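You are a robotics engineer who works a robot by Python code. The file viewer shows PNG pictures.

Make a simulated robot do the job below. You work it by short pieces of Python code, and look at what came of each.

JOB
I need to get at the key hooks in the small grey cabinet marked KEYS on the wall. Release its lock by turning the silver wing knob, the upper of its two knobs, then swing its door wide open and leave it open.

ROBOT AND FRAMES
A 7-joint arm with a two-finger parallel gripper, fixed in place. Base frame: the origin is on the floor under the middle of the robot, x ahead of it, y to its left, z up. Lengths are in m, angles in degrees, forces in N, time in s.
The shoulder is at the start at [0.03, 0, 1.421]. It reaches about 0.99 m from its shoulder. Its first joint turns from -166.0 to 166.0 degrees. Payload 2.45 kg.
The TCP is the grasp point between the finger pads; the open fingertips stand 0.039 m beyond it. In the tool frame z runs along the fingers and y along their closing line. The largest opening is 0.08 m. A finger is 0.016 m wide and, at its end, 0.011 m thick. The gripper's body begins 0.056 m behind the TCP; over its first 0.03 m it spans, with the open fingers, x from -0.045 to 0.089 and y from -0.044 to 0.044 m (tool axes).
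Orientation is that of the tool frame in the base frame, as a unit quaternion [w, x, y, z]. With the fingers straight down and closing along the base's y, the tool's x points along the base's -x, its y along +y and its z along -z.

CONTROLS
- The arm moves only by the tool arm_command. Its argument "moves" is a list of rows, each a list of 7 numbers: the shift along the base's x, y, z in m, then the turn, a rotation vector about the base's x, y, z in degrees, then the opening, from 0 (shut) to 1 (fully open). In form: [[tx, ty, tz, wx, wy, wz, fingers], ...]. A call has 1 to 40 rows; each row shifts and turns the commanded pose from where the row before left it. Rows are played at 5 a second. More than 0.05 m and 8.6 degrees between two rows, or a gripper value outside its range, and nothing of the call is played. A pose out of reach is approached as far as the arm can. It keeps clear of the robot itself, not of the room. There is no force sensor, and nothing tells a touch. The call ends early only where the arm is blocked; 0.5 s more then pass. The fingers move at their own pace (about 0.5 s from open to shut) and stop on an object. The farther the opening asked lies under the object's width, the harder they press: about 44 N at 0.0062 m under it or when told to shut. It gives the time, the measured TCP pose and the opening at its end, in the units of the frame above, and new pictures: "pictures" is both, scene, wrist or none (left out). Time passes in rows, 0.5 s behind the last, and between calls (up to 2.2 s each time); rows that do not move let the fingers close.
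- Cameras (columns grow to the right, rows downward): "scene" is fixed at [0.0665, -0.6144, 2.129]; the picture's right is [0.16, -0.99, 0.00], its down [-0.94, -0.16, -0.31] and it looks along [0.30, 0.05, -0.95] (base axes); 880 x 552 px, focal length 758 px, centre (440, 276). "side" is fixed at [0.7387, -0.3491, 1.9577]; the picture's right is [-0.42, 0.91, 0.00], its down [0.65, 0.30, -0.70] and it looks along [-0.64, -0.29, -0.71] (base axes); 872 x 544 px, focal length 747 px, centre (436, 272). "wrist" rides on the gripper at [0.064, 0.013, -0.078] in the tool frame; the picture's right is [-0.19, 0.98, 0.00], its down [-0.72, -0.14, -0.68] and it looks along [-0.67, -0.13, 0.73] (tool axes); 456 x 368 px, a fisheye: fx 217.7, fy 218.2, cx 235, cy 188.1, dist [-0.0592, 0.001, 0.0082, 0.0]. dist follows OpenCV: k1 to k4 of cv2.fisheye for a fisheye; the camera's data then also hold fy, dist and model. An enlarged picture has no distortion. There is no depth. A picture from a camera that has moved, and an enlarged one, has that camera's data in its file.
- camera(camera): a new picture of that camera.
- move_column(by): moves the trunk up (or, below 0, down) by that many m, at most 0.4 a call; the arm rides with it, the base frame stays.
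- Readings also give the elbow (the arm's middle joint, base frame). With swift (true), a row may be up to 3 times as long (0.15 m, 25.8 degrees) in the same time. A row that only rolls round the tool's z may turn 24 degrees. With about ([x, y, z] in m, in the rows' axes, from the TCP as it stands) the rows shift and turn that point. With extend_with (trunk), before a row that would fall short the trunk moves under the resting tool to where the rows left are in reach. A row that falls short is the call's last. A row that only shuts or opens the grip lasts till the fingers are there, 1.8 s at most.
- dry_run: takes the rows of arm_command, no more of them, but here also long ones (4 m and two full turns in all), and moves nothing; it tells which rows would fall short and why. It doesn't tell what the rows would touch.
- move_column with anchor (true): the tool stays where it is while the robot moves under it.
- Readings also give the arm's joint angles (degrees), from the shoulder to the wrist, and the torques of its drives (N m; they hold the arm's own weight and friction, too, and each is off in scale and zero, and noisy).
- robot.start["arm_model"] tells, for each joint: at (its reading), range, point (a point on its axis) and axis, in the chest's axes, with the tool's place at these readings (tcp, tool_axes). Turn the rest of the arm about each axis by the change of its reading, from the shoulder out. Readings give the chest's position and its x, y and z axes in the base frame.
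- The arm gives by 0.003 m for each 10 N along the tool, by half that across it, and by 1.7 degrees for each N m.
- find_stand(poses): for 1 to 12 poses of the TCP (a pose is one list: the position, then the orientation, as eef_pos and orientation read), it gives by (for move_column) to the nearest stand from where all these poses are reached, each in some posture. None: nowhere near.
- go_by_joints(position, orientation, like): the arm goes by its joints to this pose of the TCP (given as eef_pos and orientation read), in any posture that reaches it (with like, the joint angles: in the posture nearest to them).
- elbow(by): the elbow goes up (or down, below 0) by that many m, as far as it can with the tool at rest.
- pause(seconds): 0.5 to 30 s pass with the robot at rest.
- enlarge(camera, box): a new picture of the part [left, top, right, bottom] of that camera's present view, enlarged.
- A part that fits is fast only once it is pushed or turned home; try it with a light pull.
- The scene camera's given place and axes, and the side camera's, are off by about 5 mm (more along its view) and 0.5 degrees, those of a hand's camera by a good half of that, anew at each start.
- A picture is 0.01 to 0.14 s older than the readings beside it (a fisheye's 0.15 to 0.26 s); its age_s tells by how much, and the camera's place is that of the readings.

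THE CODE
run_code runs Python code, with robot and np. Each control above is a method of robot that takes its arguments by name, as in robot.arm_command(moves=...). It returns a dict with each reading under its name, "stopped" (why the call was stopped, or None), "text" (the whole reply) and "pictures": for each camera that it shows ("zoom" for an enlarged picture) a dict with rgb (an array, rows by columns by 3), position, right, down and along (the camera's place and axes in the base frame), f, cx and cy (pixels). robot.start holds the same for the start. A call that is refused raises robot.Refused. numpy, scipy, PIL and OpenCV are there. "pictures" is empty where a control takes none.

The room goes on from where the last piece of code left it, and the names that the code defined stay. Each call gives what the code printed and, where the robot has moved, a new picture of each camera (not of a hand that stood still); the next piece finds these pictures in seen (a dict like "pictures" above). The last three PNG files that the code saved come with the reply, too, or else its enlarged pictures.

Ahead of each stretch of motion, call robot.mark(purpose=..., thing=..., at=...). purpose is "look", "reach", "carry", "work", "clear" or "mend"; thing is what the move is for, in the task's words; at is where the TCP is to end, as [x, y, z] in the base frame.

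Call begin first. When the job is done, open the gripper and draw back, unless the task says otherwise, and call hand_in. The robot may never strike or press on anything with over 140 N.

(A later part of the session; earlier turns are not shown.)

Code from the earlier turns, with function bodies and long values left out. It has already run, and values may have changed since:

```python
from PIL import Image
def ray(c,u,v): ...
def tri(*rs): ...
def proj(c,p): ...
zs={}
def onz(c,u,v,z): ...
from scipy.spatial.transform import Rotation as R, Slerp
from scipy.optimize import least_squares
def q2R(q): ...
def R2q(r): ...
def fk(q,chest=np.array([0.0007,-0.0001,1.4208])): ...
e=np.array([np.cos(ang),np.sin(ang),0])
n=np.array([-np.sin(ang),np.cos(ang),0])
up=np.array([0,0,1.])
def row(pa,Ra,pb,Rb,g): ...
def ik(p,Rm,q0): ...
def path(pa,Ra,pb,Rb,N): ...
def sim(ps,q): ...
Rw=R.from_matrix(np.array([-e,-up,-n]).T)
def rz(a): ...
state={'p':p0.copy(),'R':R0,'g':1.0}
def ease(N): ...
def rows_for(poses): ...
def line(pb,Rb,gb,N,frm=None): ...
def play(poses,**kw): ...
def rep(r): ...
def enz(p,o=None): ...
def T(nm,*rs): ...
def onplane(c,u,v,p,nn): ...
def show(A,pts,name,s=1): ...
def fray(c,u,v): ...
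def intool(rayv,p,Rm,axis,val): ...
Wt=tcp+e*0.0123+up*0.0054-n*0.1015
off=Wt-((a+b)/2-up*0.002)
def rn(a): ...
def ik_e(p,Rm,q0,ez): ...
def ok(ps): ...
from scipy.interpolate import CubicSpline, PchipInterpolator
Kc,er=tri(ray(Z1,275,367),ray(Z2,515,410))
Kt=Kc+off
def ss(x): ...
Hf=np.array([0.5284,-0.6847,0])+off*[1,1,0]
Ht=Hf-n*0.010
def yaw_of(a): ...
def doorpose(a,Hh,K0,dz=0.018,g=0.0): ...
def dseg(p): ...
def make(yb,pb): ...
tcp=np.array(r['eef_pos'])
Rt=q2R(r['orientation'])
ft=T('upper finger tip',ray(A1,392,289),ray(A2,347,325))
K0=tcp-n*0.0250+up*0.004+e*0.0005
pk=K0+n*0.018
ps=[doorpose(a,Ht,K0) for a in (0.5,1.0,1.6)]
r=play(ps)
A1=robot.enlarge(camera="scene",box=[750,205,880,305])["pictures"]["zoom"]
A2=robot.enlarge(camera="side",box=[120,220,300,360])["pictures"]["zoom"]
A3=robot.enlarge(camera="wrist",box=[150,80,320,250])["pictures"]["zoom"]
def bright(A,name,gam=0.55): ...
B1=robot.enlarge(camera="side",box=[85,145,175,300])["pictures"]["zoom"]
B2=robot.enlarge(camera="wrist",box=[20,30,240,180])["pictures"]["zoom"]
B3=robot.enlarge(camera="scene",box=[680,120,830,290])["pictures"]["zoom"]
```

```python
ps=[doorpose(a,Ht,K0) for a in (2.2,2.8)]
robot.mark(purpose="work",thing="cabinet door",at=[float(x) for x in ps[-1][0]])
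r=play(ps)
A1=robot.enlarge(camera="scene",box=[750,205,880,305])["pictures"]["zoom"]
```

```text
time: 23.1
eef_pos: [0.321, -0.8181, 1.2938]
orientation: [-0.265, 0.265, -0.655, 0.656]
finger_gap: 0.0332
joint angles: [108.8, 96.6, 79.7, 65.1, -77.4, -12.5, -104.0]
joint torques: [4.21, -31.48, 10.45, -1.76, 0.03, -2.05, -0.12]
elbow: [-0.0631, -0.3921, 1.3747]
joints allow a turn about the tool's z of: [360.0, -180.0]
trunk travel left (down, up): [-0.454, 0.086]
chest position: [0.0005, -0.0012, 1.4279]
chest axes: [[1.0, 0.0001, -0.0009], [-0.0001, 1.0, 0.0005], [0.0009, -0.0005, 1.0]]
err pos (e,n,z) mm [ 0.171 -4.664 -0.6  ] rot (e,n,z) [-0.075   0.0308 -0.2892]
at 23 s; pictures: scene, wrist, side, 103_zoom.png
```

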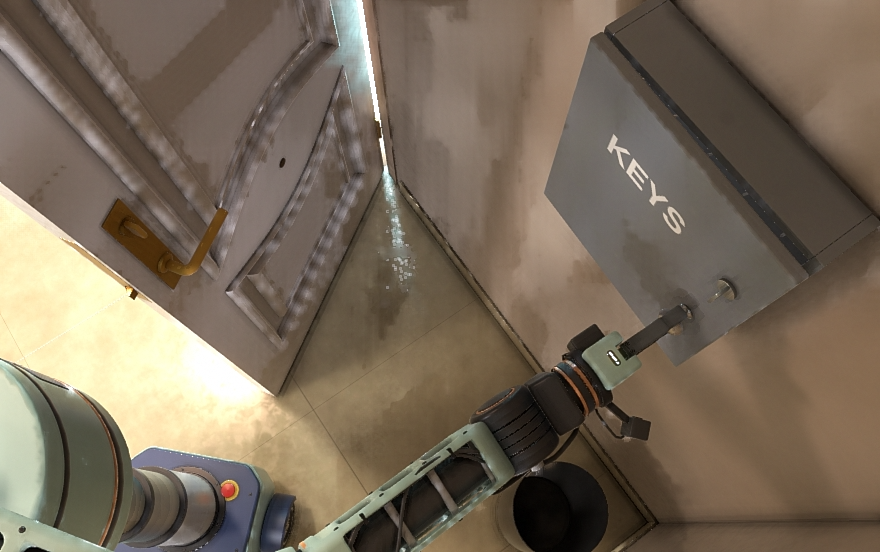

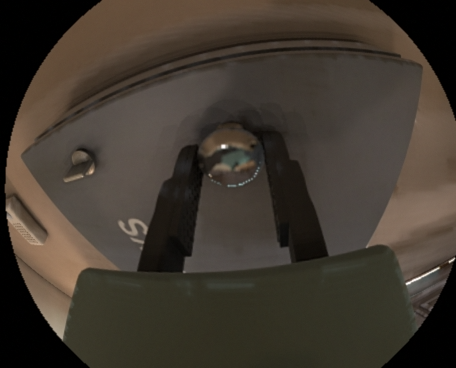

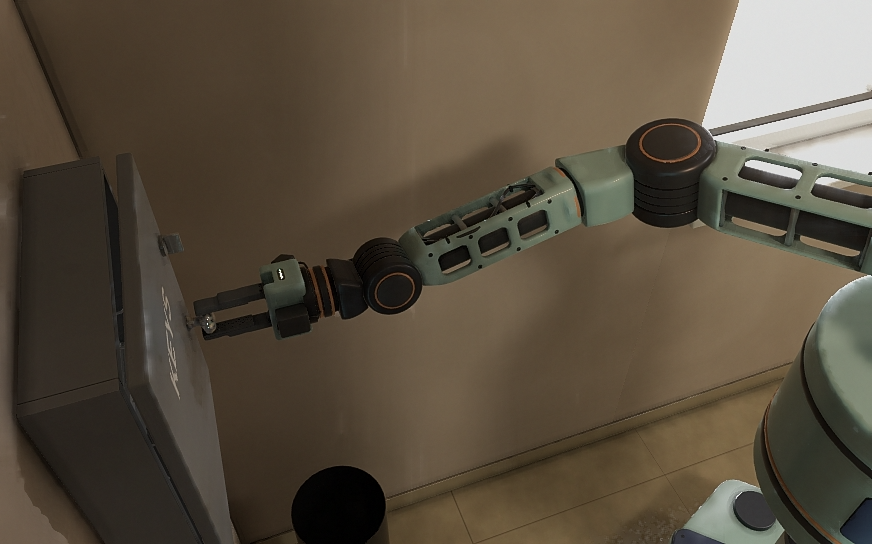

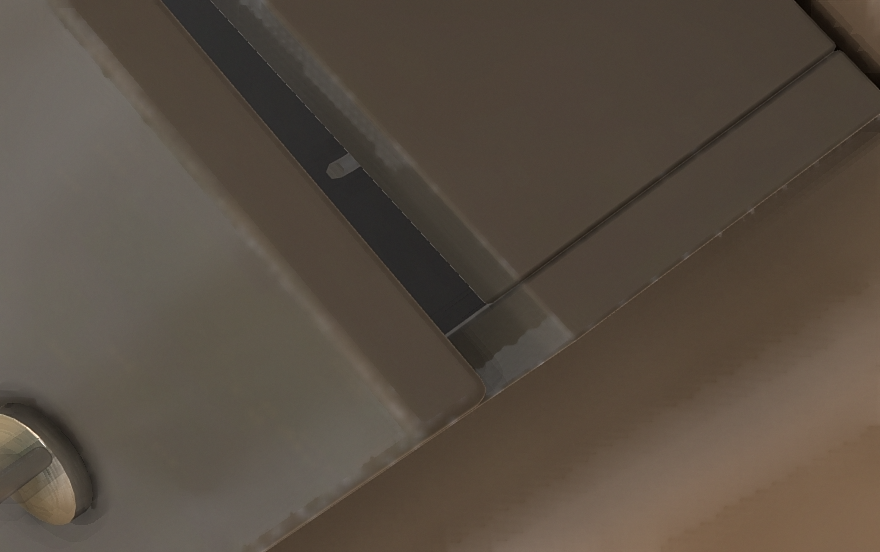

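```python
ps=[doorpose(2.8+(36-2.8)*t,Ht,K0) for t in ease(11)]
if ok(ps):
    robot.mark(purpose="work",thing="cabinet door",at=[float(x) for x in ps[-1][0]])
    r=play(ps)
    A1=robot.enlarge(camera="scene",box=[560,0,700,88])["pictures"]["zoom"]
    A2=robot.enlarge(camera="scene",box=[530,270,730,410])["pictures"]["zoom"]
    A3=robot.enlarge(camera="wrist",box=[150,80,320,250])["pictures"]["zoom"]
```

```text
every row is in reach
time: 25.8
eef_pos: [0.2697, -0.6759, 1.2934]
orientation: [0.247, -0.247, 0.663, -0.662]
finger_gap: 0.0332
joint angles: [122.5, 81.8, 63.9, 103.0, -39.2, -37.6, -131.5]
joint torques: [-5.94, -24.68, 13.29, 2.68, -1.67, -0.09, 0.02]
elbow: [-0.1578, -0.3573, 1.4627]
joints allow a turn about the tool's z of: [360.0, -180.0]
trunk travel left (down, up): [-0.45, 0.09]
chest position: [-0.0015, -0.001, 1.4224]
chest axes: [[1.0, -0.0003, 0.0005], [0.0003, 1.0, 0.0004], [-0.0005, -0.0004, 1.0]]
err pos (e,n,z) mm [-4.9661  1.4038 -1.    ] rot (e,n,z) [ 0.0743 -0.0322 -1.2061]
at 26 s; pictures: scene, wrist, side, 107_zoom.png, 108_zoom.png, 109_zoom.png
```

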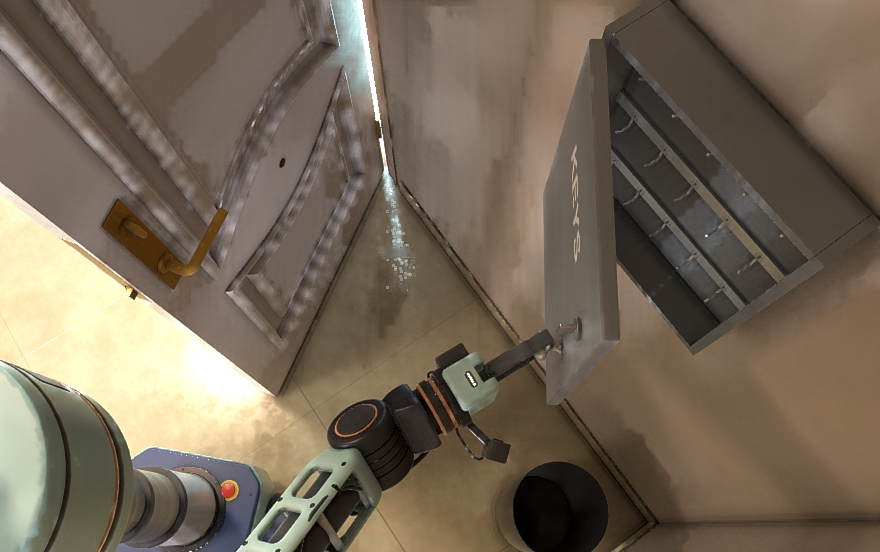

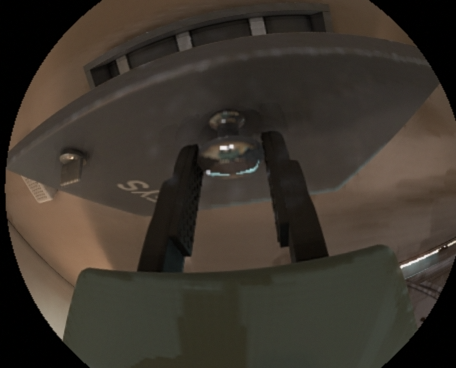

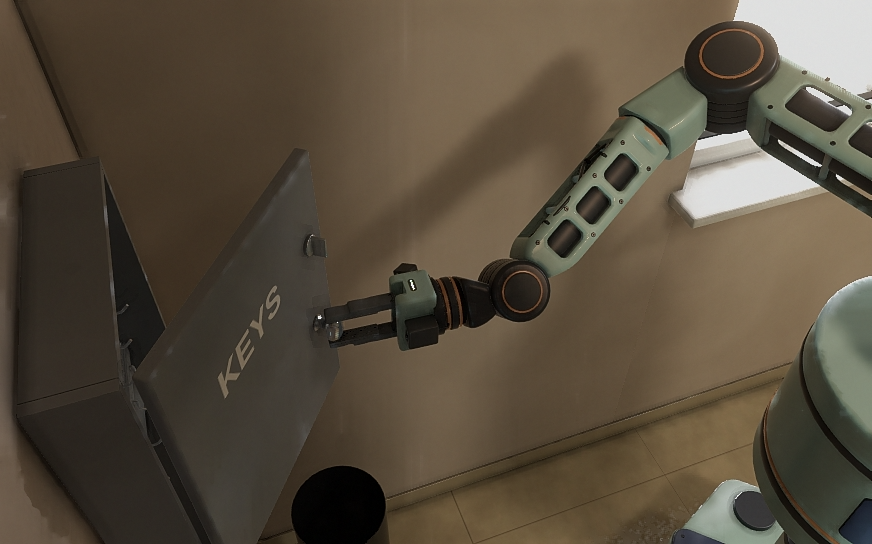

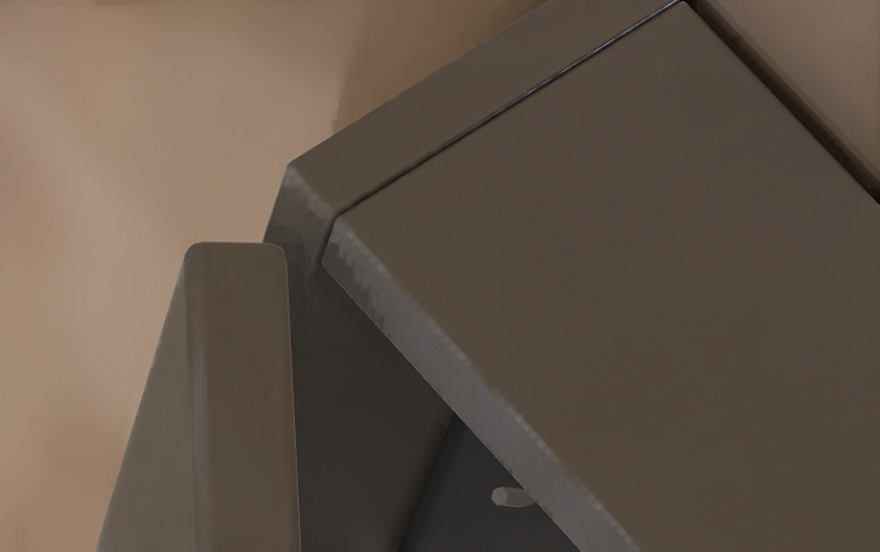

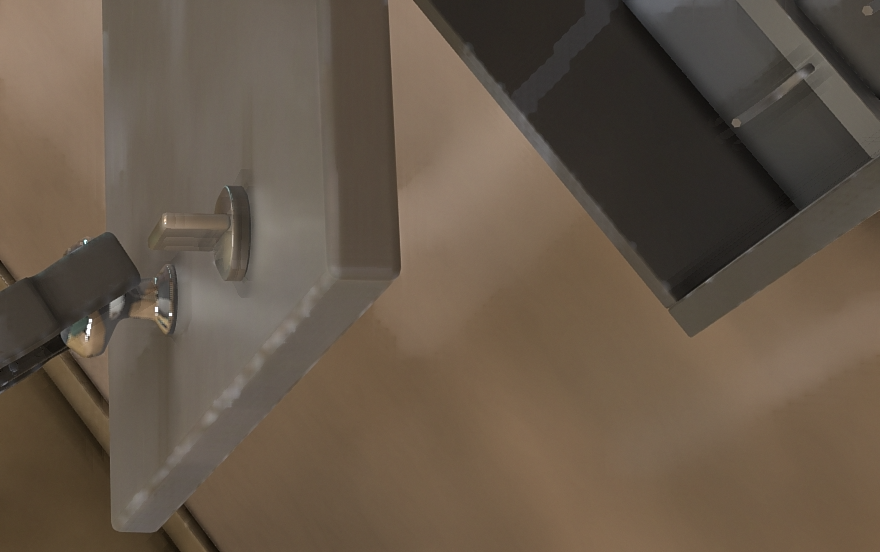

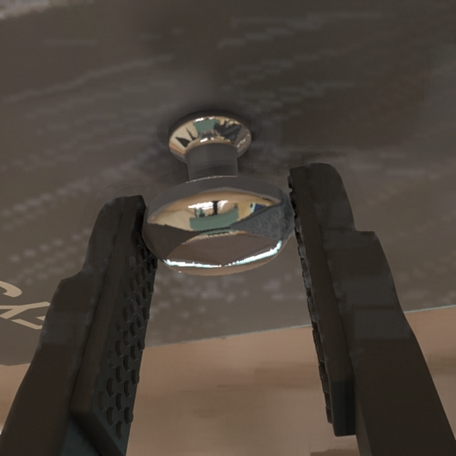

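```python
hc=onz(A1,186,241,1.502);print('hinge cam',hc,hc+off)
fc=onz(A2,402,280,1.5024);bc=onz(A1,288,241,1.502)
dd=fc-bc;print('door angle',44.5+180-np.degrees(np.arctan2(dd[1],dd[0]))%360,np.linalg.norm(dd))
d0=onz(zs['s_tr'],540,360,1.5024)-onz(zs['s_tl'],270,190,1.502);a0=np.degrees(np.arctan2(d0[1],d0[0]))%360;print('closed dir',a0)
tcp=np.array(r['eef_pos']);Rt=q2R(r['orientation'])
K1=tcp+Rt.apply([0,0,0.018])
H2=(hc+off)*[1,1,0]
for Hh in (Ht,Hf,H2):
    v0=(K0-Hh)[:2];v1=(K1-Hh)[:2]
    print(Hh,np.linalg.norm(v0),np.linalg.norm(v1),np.degrees(np.arctan2(v0[1],v0[0])-np.arctan2(v1[1],v1[0]))%360)
print('knob in tool',intool(ray(A3,219,224),tcp,Rt,0,0.0),intool(ray(A3,219,224),tcp,Rt,2,0.018))
q=r['joint angles']
for a in range(42,112,6):
    p_,R_,_=doorpose(a,H2,K0);q,er=ik(p_,R_,q);P=fk(q)[2]
    print(a,q.round(0),round(er,1),'elb',P[3].round(2),'wr',P[5].round(3),'clear',round(min(dseg(P[3]+(P[5]-P[3])*t) for t in np.linspace(0,1,10)),3))
```

```text
hinge cam [ 0.5266 -0.6839  1.502 ] [ 0.536  -0.6757  1.5091]
door angle 36.49878924216031 0.298857433368005
closed dir 224.44679913317273
[ 0.5447 -0.6837  0.    ] 0.25844562518307884 0.26330152460092043 35.4184736080043
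[ 0.5377 -0.6765  0.    ] 0.25727764124095365 0.25655597643025546 35.997914497109676
[ 0.536  -0.6757  0.    ] 0.25642538399066284 0.254844339680272 36.183339877315255
knob in tool [ 0.  -2.3 16.6] [-0.9 -2.6 18. ]
42 [ 124.   81.   64.  108.  -39.  -40. -133.] 0.0 elb [-0.17 -0.35  1.47] wr [ 0.132 -0.498  1.294] clear 0.426
48 [ 125.   80.   63.  113.  -36.  -44. -135.] 0.0 elb [-0.17 -0.35  1.48] wr [ 0.136 -0.47   1.294] clear 0.399
54 [ 125.   79.   62.  117.  -34.  -48. -138.] 0.0 elb [-0.17 -0.35  1.48] wr [ 0.143 -0.443  1.294] clear 0.372
60 [ 124.   78.   62.  121.  -31.  -52. -141.] 0.0 elb [-0.17 -0.35  1.48] wr [ 0.152 -0.416  1.294] clear 0.344
66 [ 123.   78.   61.  125.  -28.  -58. -144.] 0.0 elb [-0.16 -0.36  1.49] wr [ 0.166 -0.389  1.294] clear 0.314
72 [ 120.   78.   61.  128.  -25.  -63. -146.] 0.0 elb [-0.14 -0.36  1.48] wr [ 0.182 -0.363  1.294] clear 0.283
78 [ 118.   79.   62.  130.  -23.  -68. -149.] 0.0 elb [-0.12 -0.37  1.48] wr [ 0.201 -0.339  1.294] clear 0.253
84 [ 114.   80.   62.  132.  -20.  -74. -152.] 0.0 elb [-0.1  -0.38  1.47] wr [ 0.222 -0.317  1.294] clear 0.223
90 [ 110.   81.   63.  133.  -18.  -79. -154.] 0.0 elb [-0.08 -0.39  1.46] wr [ 0.246 -0.296  1.294] clear 0.195
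96 [ 106.   83.   64.  132.  -16.  -84. -156.] 0.0 elb [-0.05 -0.4   1.45] wr [ 0.271 -0.278  1.294] clear 0.169
102 [ 101.   84.   65.  131.  -13.  -89. -158.] 0.0 elb [-0.01 -0.4   1.44] wr [ 0.3   -0.26   1.294] clear 0.145
108 [  96.   86.   67.  129.  -10.  -95. -160.] 0.0 elb [ 0.03 -0.41  1.43] wr [ 0.336 -0.242  1.294] clear 0.12
at 26 s; pictures: none, as the robot has not moved
```

```python
Hh=Hf.copy()
ps=[doorpose(36+(85-36)*t,Hh,K0) for t in ease(14)]
if ok(ps):
    robot.mark(purpose="work",thing="cabinet door",at=[float(x) for x in ps[-1][0]])
    r=play(ps)
    A1=robot.enlarge(camera="scene",box=[330,0,650,330])["pictures"]["zoom"]
    A2=robot.enlarge(camera="side",box=[420,220,680,470])["pictures"]["zoom"]
    A3=robot.enlarge(camera="wrist",box=[150,80,320,250])["pictures"]["zoom"]
```

```text
every row is in reach
time: 29.0
eef_pos: [0.3488, -0.4782, 1.2949]
orientation: [0.215, -0.216, 0.674, -0.672]
finger_gap: 0.0332
joint angles: [111.5, 77.5, 60.7, 131.9, -18.3, -76.5, -149.2]
joint torques: [-1.54, -21.61, 10.45, 1.63, -1.96, -0.75, -0.02]
elbow: [-0.0855, -0.3844, 1.4887]
joints allow a turn about the tool's z of: [360.0, -180.0]
trunk travel left (down, up): [-0.45, 0.09]
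chest position: [0.0001, -0.0007, 1.418]
chest axes: [[1.0, -0.0001, -0.0003], [0.0001, 1.0, 0.0005], [0.0003, -0.0005, 1.0]]
err pos (e,n,z) mm [-1.0582 -1.2032  0.5   ] rot (e,n,z) [ 0.1813  0.0004 -0.614 ]
at 29 s; pictures: scene, wrist, side, 113_zoom.png, 114_zoom.png, 115_zoom.png
```

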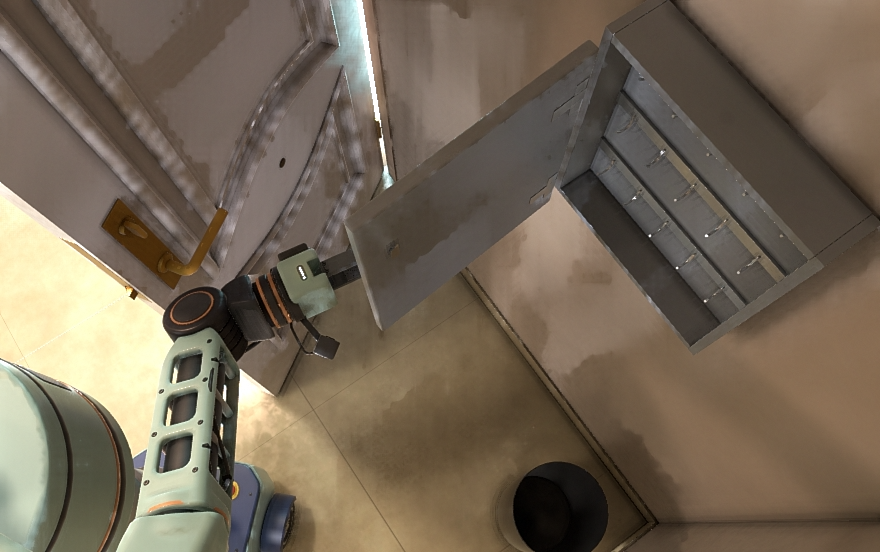

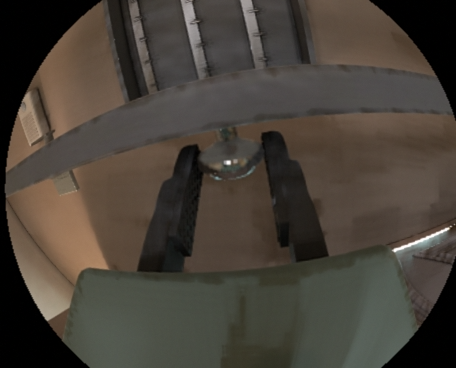

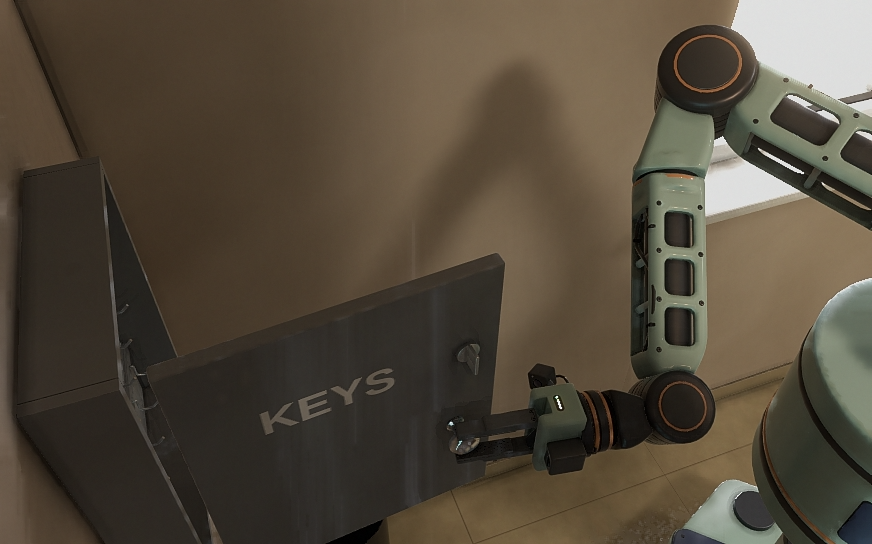

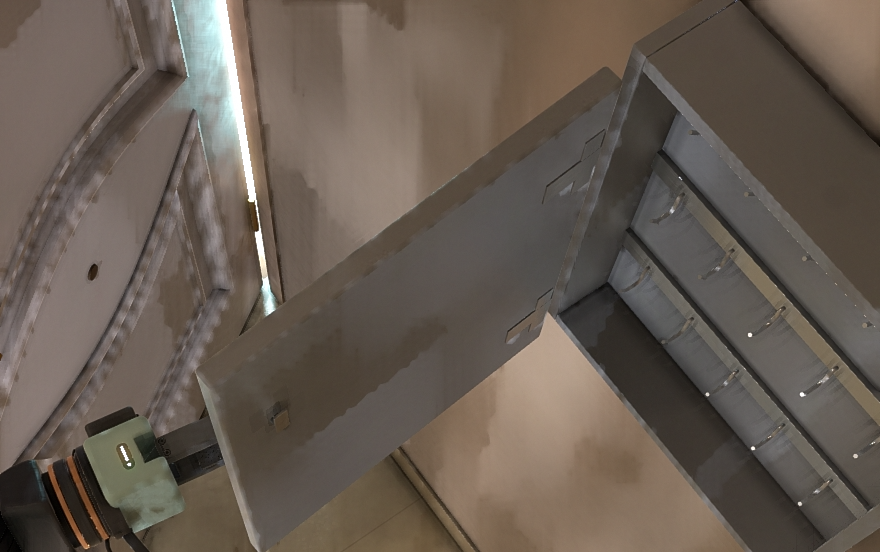

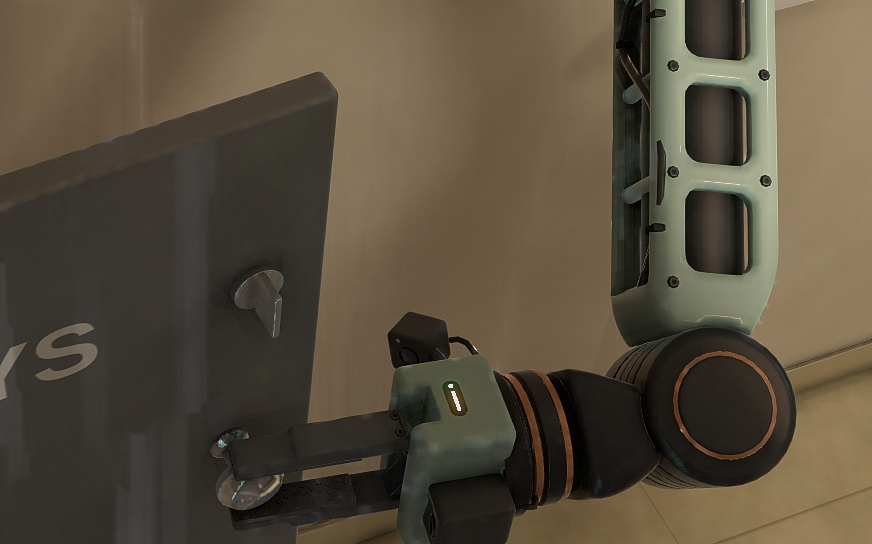

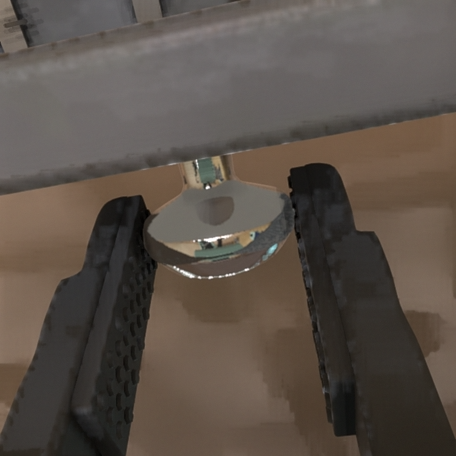

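```python
a_prev=85
robot.mark(purpose="work",thing="cabinet door",at=[float(x) for x in doorpose(100,Hh,K0)[0]])
for a in (91,96,100):
    ps=[doorpose(x,Hh,K0) for x in np.linspace(a_prev,a,4)[1:]]
    r=play(ps);a_prev=a
    v=(rz(-a).apply(K0-Hh))*[1,1,0];v/=np.linalg.norm(v);tg=np.array([v[1],-v[0],0])
    lag=-(np.array(r['eef_pos'])-state['p'])@tg
    print('>>> angle',a,'lag mm',round(lag*1000,1))
    if lag>0.003 or r['stopped'] or abs(r['finger_gap']-0.0332)>0.001: break
A2=robot.enlarge(camera="side",box=[440,290,740,544])["pictures"]["zoom"]
A3=robot.enlarge(camera="wrist",box=[150,80,320,250])["pictures"]["zoom"]
```

```text
time: 30.0
eef_pos: [0.3686, -0.4601, 1.2939]
orientation: [0.209, -0.211, 0.677, -0.673]
finger_gap: 0.0332
joint angles: [107.4, 78.0, 61.2, 132.5, -15.4, -81.3, -150.6]
joint torques: [-1.79, -21.97, 11.66, 1.27, -2.43, -0.87, -0.15]
elbow: [-0.0578, -0.3926, 1.4867]
joints allow a turn about the tool's z of: [360.0, -180.0]
trunk travel left (down, up): [-0.45, 0.09]
chest position: [0.0002, -0.0011, 1.418]
chest axes: [[1.0, -0.0001, -0.0004], [0.0001, 1.0, 0.0008], [0.0004, -0.0008, 1.0]]
err pos (e,n,z) mm [-1.4518 -0.4282 -0.5   ] rot (e,n,z) [ 0.3625 -0.0025 -0.512 ]
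>>> angle 91 lag mm 1.4
time: 31.1
eef_pos: [0.3897, -0.4462, 1.2944]
orientation: [0.204, -0.206, 0.679, -0.675]
finger_gap: 0.0332
joint angles: [102.1, 77.3, 60.0, 131.9, -12.8, -86.0, -149.3]
joint torques: [-1.79, -20.76, 9.41, 1.19, -1.77, -0.49, -0.18]
elbow: [-0.0182, -0.3952, 1.4942]
joints allow a turn about the tool's z of: [360.0, -180.0]
trunk travel left (down, up): [-0.45, 0.09]
chest position: [0.0012, -0.0, 1.4235]
chest axes: [[1.0, -0.0001, -0.0004], [0.0001, 1.0, 0.0005], [0.0004, -0.0005, 1.0]]
err pos (e,n,z) mm [ 0.9077 -1.7053  0.    ] rot (e,n,z) [ 0.3622 -0.0053 -0.5067]
>>> angle 96 lag mm -1.2
time: 32.2
eef_pos: [0.4053, -0.4374, 1.295]
orientation: [0.199, -0.202, 0.682, -0.674]
finger_gap: 0.0332
joint angles: [99.2, 77.8, 60.6, 131.2, -10.7, -88.6, -150.1]
joint torques: [-1.72, -22.86, 11.73, 0.24, -2.66, -0.88, -0.03]
elbow: [-0.0, -0.4012, 1.4906]
joints allow a turn about the tool's z of: [360.0, -190.0]
trunk travel left (down, up): [-0.45, 0.09]
chest position: [0.0014, -0.0001, 1.4234]
chest axes: [[1.0, -0.0001, -0.0005], [0.0001, 1.0, 0.0006], [0.0005, -0.0006, 1.0]]
err pos (e,n,z) mm [ 0.5322 -2.0988  0.6   ] rot (e,n,z) [ 0.6869 -0.0867 -0.5517]
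>>> angle 100 lag mm -1.1
at 32 s; pictures: scene, wrist, side, 120_zoom.png, 121_zoom.png
```

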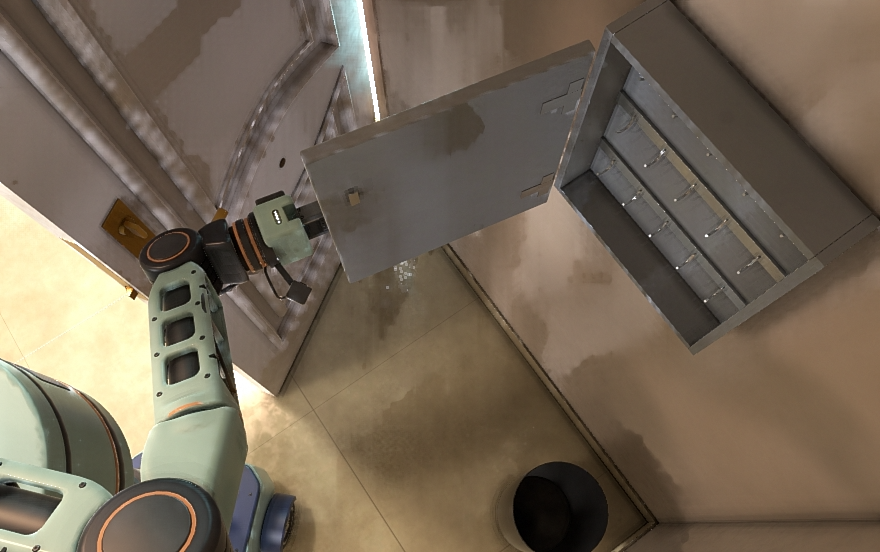

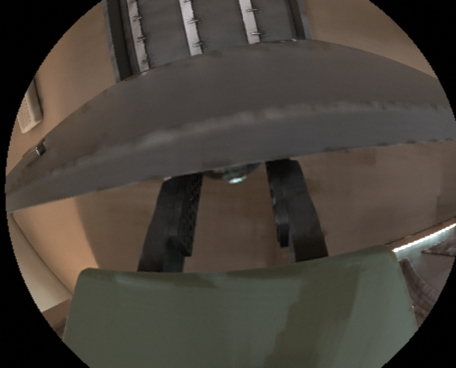

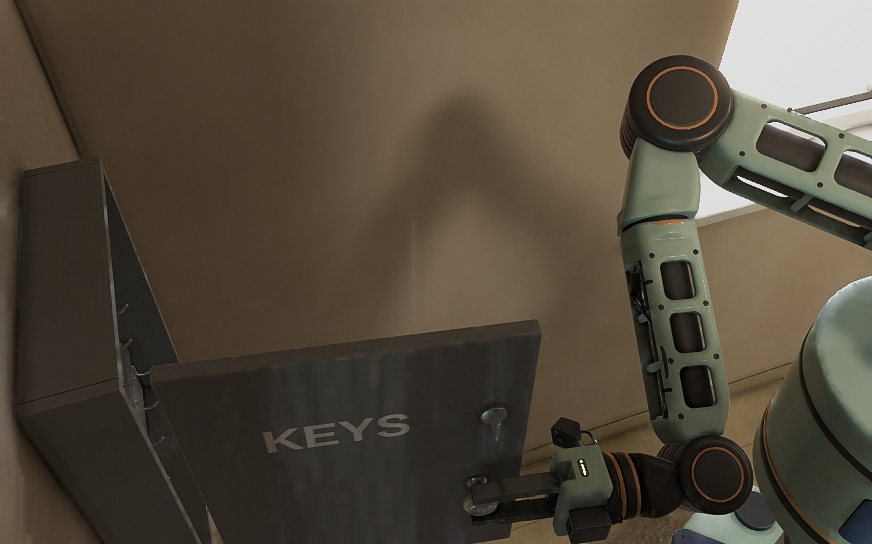

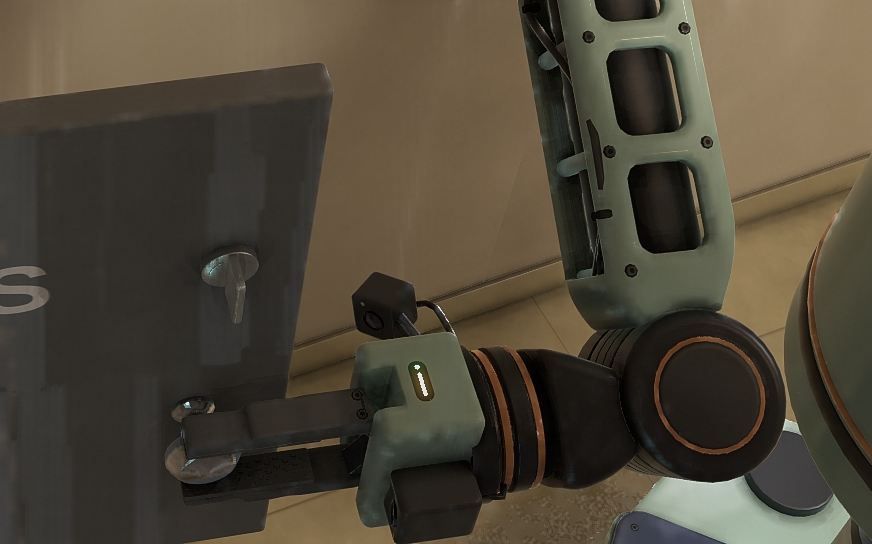

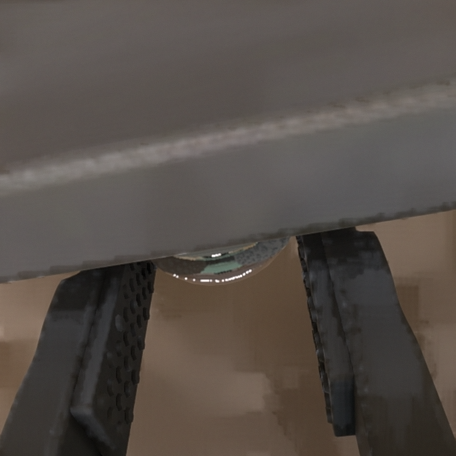

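```python
pa,Ra=state['p'].copy(),state['R']
Dm=rz(-100)
u=Dm.apply(-e);w=Dm.apply(n)   # along the door from the hinge; out of its front
def door_dist(P):
    d=P-Hh;U=d@u;Wd=d@w;Z=P[:,2]
    box=np.sqrt(np.maximum(0,np.maximum(-U,U-0.30))**2+np.maximum(0,np.maximum(Wd,-0.017-Wd))**2+np.maximum(0,np.maximum(1.148-Z,Z-1.51))**2)
    kn=np.linalg.norm(P-(Hh+Dm.apply(K0-Hh)),axis=1)-0.018
    wg=np.linalg.norm(P-(Hh+Dm.apply(Wt-n*0.01-Hh)),axis=1)-0.018
    return np.minimum(box,np.minimum(kn,wg)).min()
def grid(xs,ys,zs_): return np.array([[x,y,z] for x in xs for y in ys for z in zs_])
GP=np.vstack([grid([-.009,0,.009],[-.046,-.032,.032,.046],np.linspace(-.056,.038,12)),grid(np.linspace(-.045,.089,12),np.linspace(-.044,.044,5),[-.056,-.086])])
bk=-Ra.as_matrix()[:,2];ya=Ra.as_matrix()[:,1]
pe=np.array([0.235,-0.43,1.33])
ctrl=np.array([pa,pa+bk*0.04+w*0.003,pa+bk*0.085+w*0.002+up*0.002,pa+bk*0.108-w*0.035+up*0.012,pe])
dist=np.r_[0,np.cumsum(np.linalg.norm(np.diff(ctrl,axis=0),axis=1))];sp=CubicSpline(dist/dist[-1],ctrl,bc_type='natural')
ps=[]
for t in ease(14):
    s=ss((t-0.12)/0.88)
    hx=np.cross(up,-bk)
    Rm=rz(12*s)*R.from_rotvec(hx*np.radians(45*s))*Ra
    ps.append((sp(t),Rm,0.8+0.2*ss((t-0.4)/0.5)))
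q=r['joint angles']
for p_,R_,g_ in ps:
    q,er=ik(p_,R_,q);P=fk(q)[2]
    print(p_.round(3),q.round(0),round(er,1),'elb',P[3].round(2),'wr',P[5].round(3),'room',round(min(dseg(P[3]+(P[5]-P[3])*t) for t in np.linspace(0,1,10)),3),'cab',round(door_dist(p_+R_.apply(GP)),3))
rr=np.array(rows_for(ps));print(np.linalg.norm(rr[:,:3],axis=1).max(),np.linalg.norm(rr[:,3:6],axis=1).max(),ps[-1][1].as_matrix()[:,2])
ok(ps)
```

```text
[ 0.4   -0.43   1.294] [ 100.   78.   60.  133.  -12.  -89. -150.] 0.0 elb [-0.   -0.4   1.49] wr [ 0.287 -0.26   1.294] room 0.148 cab 0.014
[ 0.392 -0.417  1.294] [ 100.   78.   60.  135.  -12.  -91. -150.] 0.0 elb [-0.   -0.4   1.49] wr [ 0.28  -0.247  1.294] room 0.137 cab 0.014
[ 0.383 -0.4    1.294] [ 100.   78.   60.  138.  -12.  -94. -151.] 0.0 elb [-0.01 -0.4   1.49] wr [ 0.27  -0.23   1.296] room 0.125 cab 0.02
[ 0.374 -0.382  1.295] [ 101.   77.   60.  141.  -10.  -95. -151.] 0.0 elb [-0.01 -0.4   1.49] wr [ 0.259 -0.214  1.305] room 0.115 cab 0.023
[ 0.362 -0.367  1.296] [ 102.   76.   62.  145.   -6.  -93. -152.] 0.0 elb [-0.02 -0.4   1.5 ] wr [ 0.245 -0.202  1.32 ] room 0.114 cab 0.025
[ 0.347 -0.361  1.299] [ 107.   75.   66.  147.   -0.  -88. -154.] 6.2 elb [-0.05 -0.39  1.51] wr [ 0.232 -0.205  1.339] room 0.126 cab 0.026
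[ 0.327 -0.362  1.303] [ 113.   76.   71.  147.    7.  -79. -161.] 18.5 elb [-0.09 -0.38  1.51] wr [ 0.219 -0.224  1.363] room 0.148 cab 0.027
[ 0.309 -0.369  1.308] [ 120.   74.   77.  147.   18.  -69. -167.] 20.6 elb [-0.13 -0.36  1.52] wr [ 0.201 -0.244  1.392] room 0.175 cab 0.03
[ 0.292 -0.377  1.313] [ 126.   71.   81.  147.   28.  -60. -172.] 13.2 elb [-0.16 -0.34  1.55] wr [ 0.181 -0.258  1.417] room 0.199 cab 0.032
[ 0.276 -0.388  1.317] [ 130.   63.   81.  147.   34.  -51. -172.] 0.1 elb [-0.17 -0.3   1.6 ] wr [ 0.164 -0.267  1.436] room 0.218 cab 0.035
[ 0.263 -0.4    1.321] [ 132.   54.   80.  144.   39.  -39. -172.] 0.0 elb [-0.16 -0.27  1.66] wr [ 0.154 -0.289  1.453] room 0.24 cab 0.044
[ 0.25  -0.413  1.325] [ 133.   46.   76.  142.   42.  -29. -172.] 0.0 elb [-0.14 -0.24  1.7 ] wr [ 0.145 -0.309  1.465] room 0.261 cab 0.057
[ 0.24  -0.424  1.328] [ 133.   42.   74.  140.   43.  -23. -172.] 0.0 elb [-0.13 -0.23  1.72] wr [ 0.137 -0.323  1.472] room 0.277 cab 0.068
[ 0.235 -0.43   1.33 ] [ 134.   41.   73.  139.   43.  -21. -172.] 0.0 elb [-0.13 -0.22  1.72] wr [ 0.132 -0.329  1.474] room 0.284 cab 0.075
0.020536849812964993 6.371085279187019 [ 0.5043 -0.4956 -0.7071]
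would fall short: row 6, 7, 8, 9, 10 (row 6: joint 4 at its end (1 is at the shoulder); short by 0.007 m and 2.0 degrees; another posture of the arm reaches the last pose; with extend_with the robot looks for a place from which the rows are in reach)
at 32 s; pictures: scene, wrist, side
```

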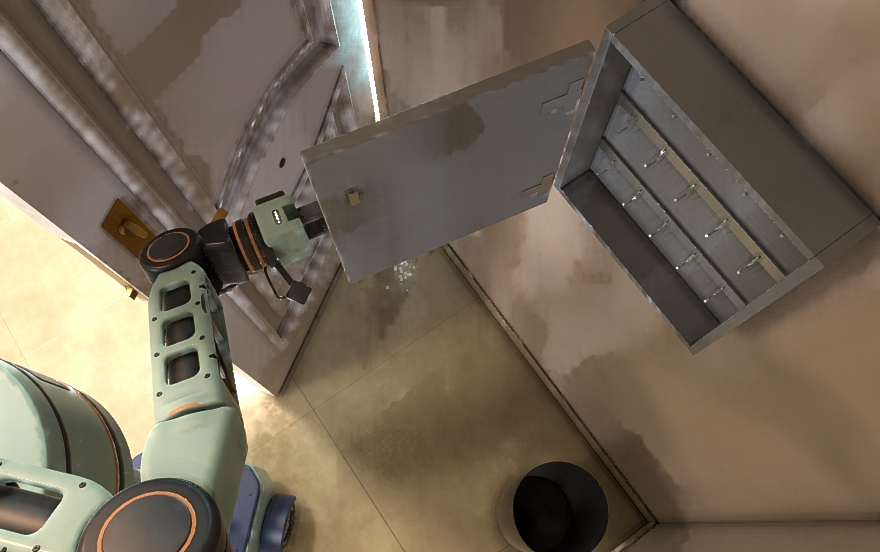

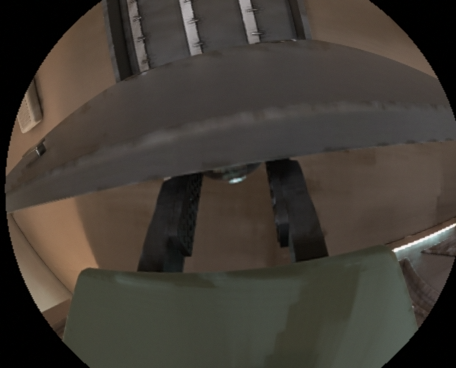

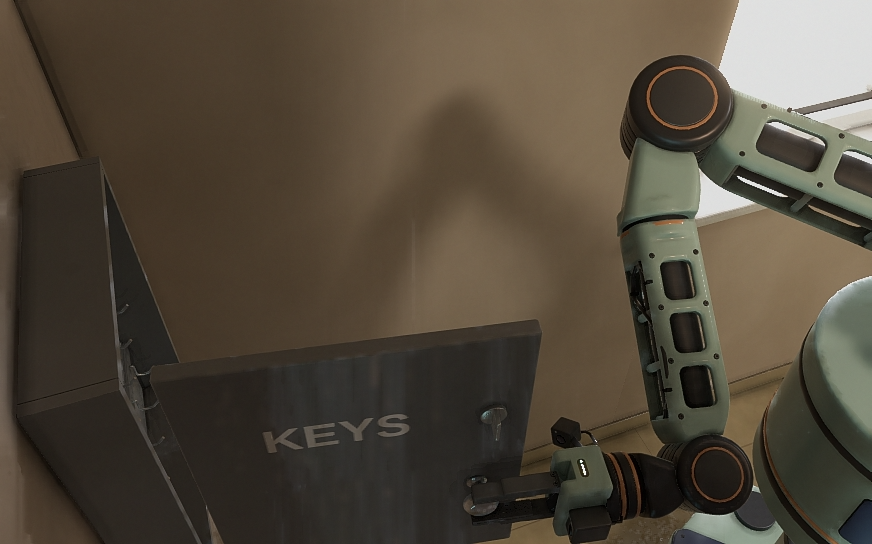

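```python
wa=pa+bk*0.204
def plan(pitchE,yawE,wE,b1=0.04,N=16,t0=0.12,mid=None):
    ctrl=np.array([wa,wa+bk*b1+w*0.003,mid,wE])
    knots=np.array([0,0.22,0.5,1.0])
    sp=PchipInterpolator(knots,ctrl)
    out=[]
    for t in ease(N):
        s=np.interp(t,[0,0.17,0.3,0.7,1],[0,0,0.13,0.75,1]);sy=ss((t-0.3)/0.7)
        Rm=rz(yawE*sy)*R.from_rotvec(hx*np.radians(pitchE*s))*Ra
        out.append((sp(t)+Rm.as_matrix()[:,2]*0.204,Rm,0.8+0.2*ss((t-0.4)/0.5)))
    return out
def ev(ps,verbose=True):
    q=r['joint angles']
    for p_,R_,g_ in ps:
        q,er=ik(p_,R_,q);P=fk(q)[2]
        if verbose: print(p_.round(3),q.round(0),round(er,1),'elb',P[3].round(2),'wr',P[5].round(3),'room',round(min(dseg(P[3]+(P[5]-P[3])*t) for t in np.linspace(0,1,10)),3),'cab',round(door_dist(p_+R_.apply(GP)),3))
    rr=np.array(rows_for(ps));print(np.linalg.norm(rr[:,:3],axis=1).max(),np.linalg.norm(rr[:,3:6],axis=1).max())
ps=plan(75,-10,np.array([0.20,-0.30,1.43]),mid=np.array([0.258,-0.232,1.35]),b1=0.045)
ev(ps);ok(ps)
```

```text
[ 0.4   -0.429  1.294] [ 100.   78.   60.  133.  -12.  -89. -150.] 0.0 elb [-0.   -0.4   1.49] wr [ 0.287 -0.259  1.294] room 0.146 cab 0.014
[ 0.393 -0.415  1.294] [ 100.   78.   60.  135.  -12.  -92. -150.] 0.0 elb [-0.   -0.4   1.49] wr [ 0.281 -0.245  1.294] room 0.135 cab 0.014
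[ 0.386 -0.402  1.294] [ 100.   78.   60.  137.  -12.  -94. -151.] 0.0 elb [-0.   -0.4   1.49] wr [ 0.274 -0.232  1.294] room 0.125 cab 0.019
[ 0.381 -0.397  1.28 ] [ 100.   78.   60.  138.  -10.  -93. -151.] 0.0 elb [-0.01 -0.4   1.48] wr [ 0.269 -0.227  1.294] room 0.123 cab 0.01
[ 0.376 -0.395  1.269] [ 101.   78.   61.  139.   -4.  -90. -152.] 0.0 elb [-0.01 -0.4   1.49] wr [ 0.265 -0.228  1.301] room 0.124 cab 0.006
[ 0.37  -0.392  1.257] [ 102.   77.   63.  140.    4.  -86. -153.] 0.0 elb [-0.02 -0.4   1.5 ] wr [ 0.263 -0.229  1.316] room 0.126 cab 0.006
[ 0.361 -0.386  1.248] [ 104.   75.   66.  141.   14.  -82. -154.] 0.0 elb [-0.03 -0.39  1.51] wr [ 0.261 -0.23   1.334] room 0.129 cab 0.008
[ 0.347 -0.378  1.239] [ 105.   74.   68.  142.   24.  -78. -156.] 0.0 elb [-0.04 -0.39  1.52] wr [ 0.258 -0.232  1.35 ] room 0.132 cab 0.0
[ 0.331 -0.368  1.228] [ 107.   73.   70.  142.   34.  -75. -158.] 0.0 elb [-0.05 -0.38  1.53] wr [ 0.254 -0.236  1.362] room 0.137 cab 0.012
[ 0.312 -0.358  1.22 ] [ 109.   71.   71.  142.   44.  -72. -161.] 0.0 elb [-0.06 -0.38  1.54] wr [ 0.248 -0.241  1.374] room 0.145 cab 0.03
[ 0.292 -0.348  1.215] [ 111.   70.   73.  142.   54.  -69. -164.] 0.0 elb [-0.07 -0.37  1.55] wr [ 0.241 -0.249  1.386] room 0.155 cab 0.05
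[ 0.276 -0.347  1.219] [ 114.   68.   75.  142.   60.  -67. -168.] 0.0 elb [-0.09 -0.36  1.56] wr [ 0.233 -0.259  1.397] room 0.168 cab 0.062
[ 0.259 -0.347  1.222] [ 117.   67.   76.  142.   67.  -65. -172.] 0.0 elb [-0.11 -0.35  1.57] wr [ 0.223 -0.27   1.408] room 0.182 cab 0.076
[ 0.242 -0.347  1.227] [ 115.   52.   68.  141.   75.  -48. -172.] 0.0 elb [-0.07 -0.31  1.66] wr [ 0.213 -0.283  1.418] room 0.198 cab 0.092
[ 0.228 -0.348  1.231] [  89.   28.   33.  140.   85.  -16. -172.] 0.2 elb [ 0.06 -0.22  1.76] wr [ 0.205 -0.294  1.426] room 0.212 cab 0.105
[ 0.221 -0.348  1.233] [  48.   24.  -14.  140.   66.    4. -149.] 0.1 elb [ 0.16 -0.16  1.78] wr [ 0.2  -0.3   1.43] room 0.167 cab 0.112
0.02305604631025101 8.203251843732575
every row is in reach
at 32 s; pictures: scene, wrist, side
```

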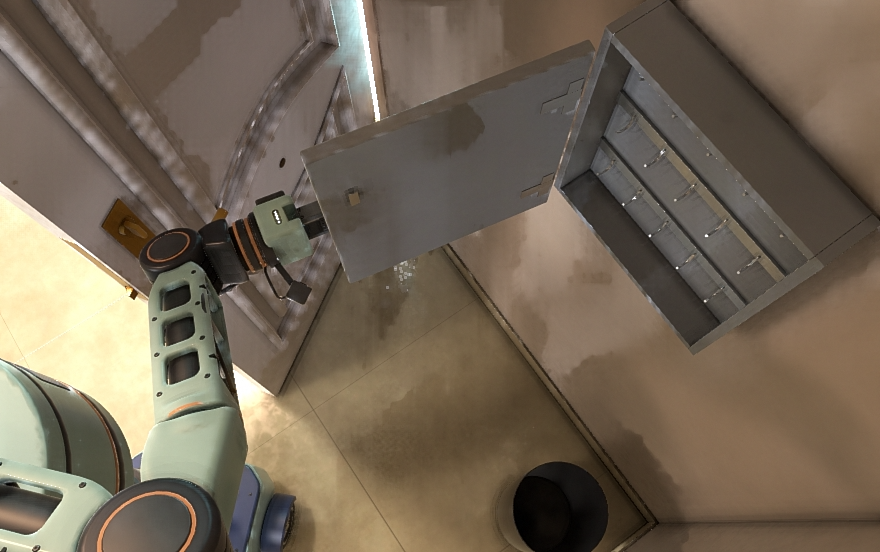

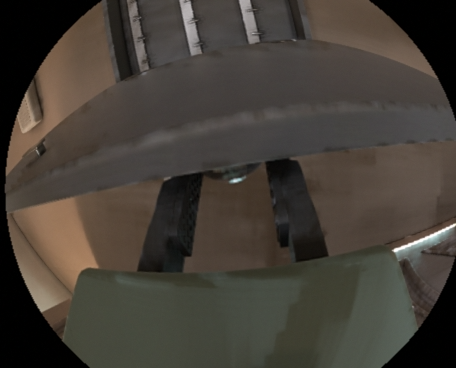

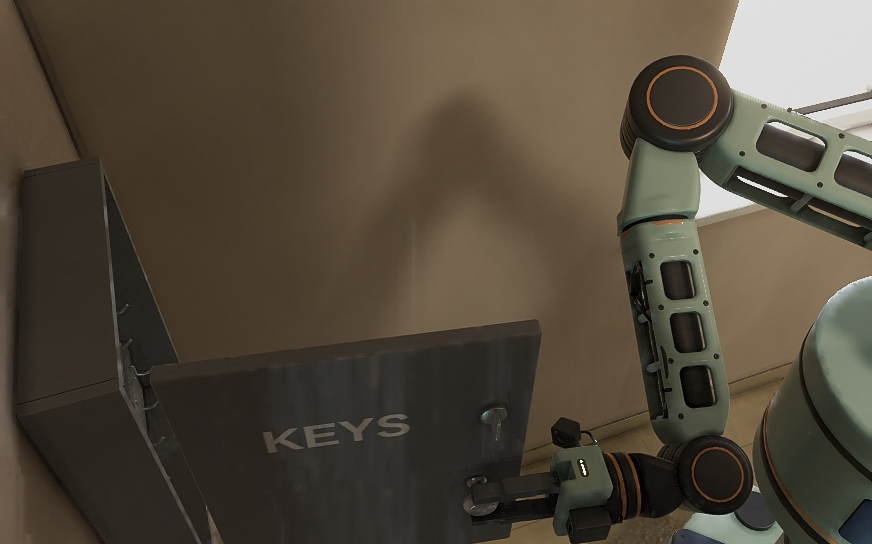

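```python
from scipy.interpolate import BSpline
qs=np.array(r['joint angles']);chn=np.array(r['chest position'])
pS,RS,_=fk(qs,chn);dp0=pa-pS;dR0=Ra*R.from_matrix(RS).inv()
def fkc(q):
    p_,R_,P=fk(q,chn);return p_+dp0,dR0*R.from_matrix(R_),P
kn=[0,0,0,0,0.33,0.66,1,1,1,1]
TT=np.linspace(0,1,17)[1:]
BS=np.array([BSpline(kn,np.eye(6)[i],3)(TT) for i in range(6)]).T
def traj(x): return qs+BS@np.vstack([np.zeros(7),x.reshape(5,7)])
need=np.interp(TT,[0,0.1,0.25,0.6,1],[0.013,0.014,0.021,0.035,0.10])
def cost(x):
    Q=traj(x);res=[]
    pp_=[pa]
    for q,nd in zip(Q,need):
        p_,R_,P=fkc(q);pp_.append(p_)
        res+=[max(0,nd-door_dist(p_+R_.apply(GP)))*3000,max(0,0.118-min(dseg(P[5]),dseg(P[3]),dseg(p_)-0.01))*3000,max(0,q[3]-143)*5,max(0,-160-q[6])*3,max(0,q[5]+35)*2]
    D=np.diff(np.vstack([qs,Q]),axis=0)
    return np.r_[res,D.ravel()*0.5,np.diff(D,axis=0).ravel()*1.5,np.diff(np.array(pp_),2,axis=0).ravel()*600]
x0=np.array([[0,0,0,6,0,-4,0],[1,0,1,10,5,-4,-1],[4,-2,4,10,20,8,-4],[10,-5,8,10,40,15,-8],[15,-8,10,8,50,25,-10]],float).ravel()
sol=least_squares(cost,x0,max_nfev=40,diff_step=None,x_scale=5.0)
print(sol.cost)
def poses_at(tt):
    B=np.array([BSpline(kn,np.eye(6)[i],3)(tt) for i in range(6)]).T
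    Q=qs+B@np.vstack([np.zeros(7),sol.x.reshape(5,7)])
    return [(*fkc(q)[:2],0.8+0.2*ss((t-0.4)/0.5)) for q,t in zip(Q,tt)]
ps=poses_at(np.minimum(1,ease(14)))
ev(ps);ok(ps)
```

```text
1999.447910667054
[ 0.385 -0.431  1.282] [ 101.   79.   60.  133.  -10.  -91. -149.] 0.0 elb [-0.01 -0.4   1.48] wr [ 0.28  -0.257  1.289] room 0.146 cab 0.001
[ 0.353 -0.42   1.258] [ 103.   82.   60.  137.   -8.  -96. -148.] 0.0 elb [-0.03 -0.4   1.46] wr [ 0.263 -0.239  1.28 ] room 0.136 cab 0.0
[ 0.32  -0.406  1.229] [ 105.   86.   58.  140.   -5. -100. -146.] 0.0 elb [-0.04 -0.4   1.43] wr [ 0.246 -0.22   1.269] room 0.128 cab 0.014
[ 0.296 -0.391  1.2  ] [ 107.   89.   57.  142.   -2. -103. -144.] 0.0 elb [-0.05 -0.4   1.41] wr [ 0.235 -0.205  1.26 ] room 0.124 cab 0.041
[ 0.281 -0.376  1.174] [ 108.   92.   56.  143.    1. -103. -143.] 0.0 elb [-0.06 -0.4   1.39] wr [ 0.227 -0.196  1.252] room 0.123 cab 0.058
[ 0.276 -0.363  1.151] [ 109.   93.   56.  143.    4. -100. -143.] 0.0 elb [-0.07 -0.39  1.38] wr [ 0.222 -0.193  1.248] room 0.125 cab 0.065
[ 0.277 -0.351  1.131] [ 110.   94.   55.  143.    7.  -95. -144.] 0.0 elb [-0.08 -0.39  1.37] wr [ 0.218 -0.193  1.246] room 0.128 cab 0.066
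[ 0.282 -0.338  1.114] [ 111.   94.   55.  143.   11.  -89. -146.] 0.0 elb [-0.08 -0.39  1.37] wr [ 0.215 -0.196  1.245] room 0.132 cab 0.07
[ 0.288 -0.324  1.102] [ 111.   93.   55.  143.   14.  -83. -149.] 0.0 elb [-0.08 -0.39  1.38] wr [ 0.214 -0.199  1.245] room 0.135 cab 0.083
[ 0.291 -0.309  1.093] [ 110.   92.   55.  143.   18.  -78. -152.] 0.0 elb [-0.08 -0.39  1.39] wr [ 0.214 -0.201  1.247] room 0.136 cab 0.098
[ 0.292 -0.295  1.086] [ 109.   90.   54.  143.   22.  -74. -155.] 0.0 elb [-0.07 -0.39  1.4 ] wr [ 0.214 -0.201  1.249] room 0.136 cab 0.115
[ 0.291 -0.281  1.08 ] [ 108.   89.   54.  143.   26.  -71. -158.] 0.0 elb [-0.07 -0.4   1.41] wr [ 0.216 -0.201  1.252] room 0.135 cab 0.132
[ 0.29  -0.27   1.076] [ 108.   88.   54.  143.   29.  -68. -160.] 0.0 elb [-0.06 -0.4   1.41] wr [ 0.217 -0.201  1.253] room 0.134 cab 0.143
[ 0.29  -0.265  1.074] [ 107.   88.   54.  143.   30.  -67. -161.] 0.0 elb [-0.06 -0.4   1.42] wr [ 0.217 -0.201  1.254] room 0.134 cab 0.149
0.04658984683906668 7.9976862757350435
every row is in reach
at 32 s; pictures: scene, wrist, side
```

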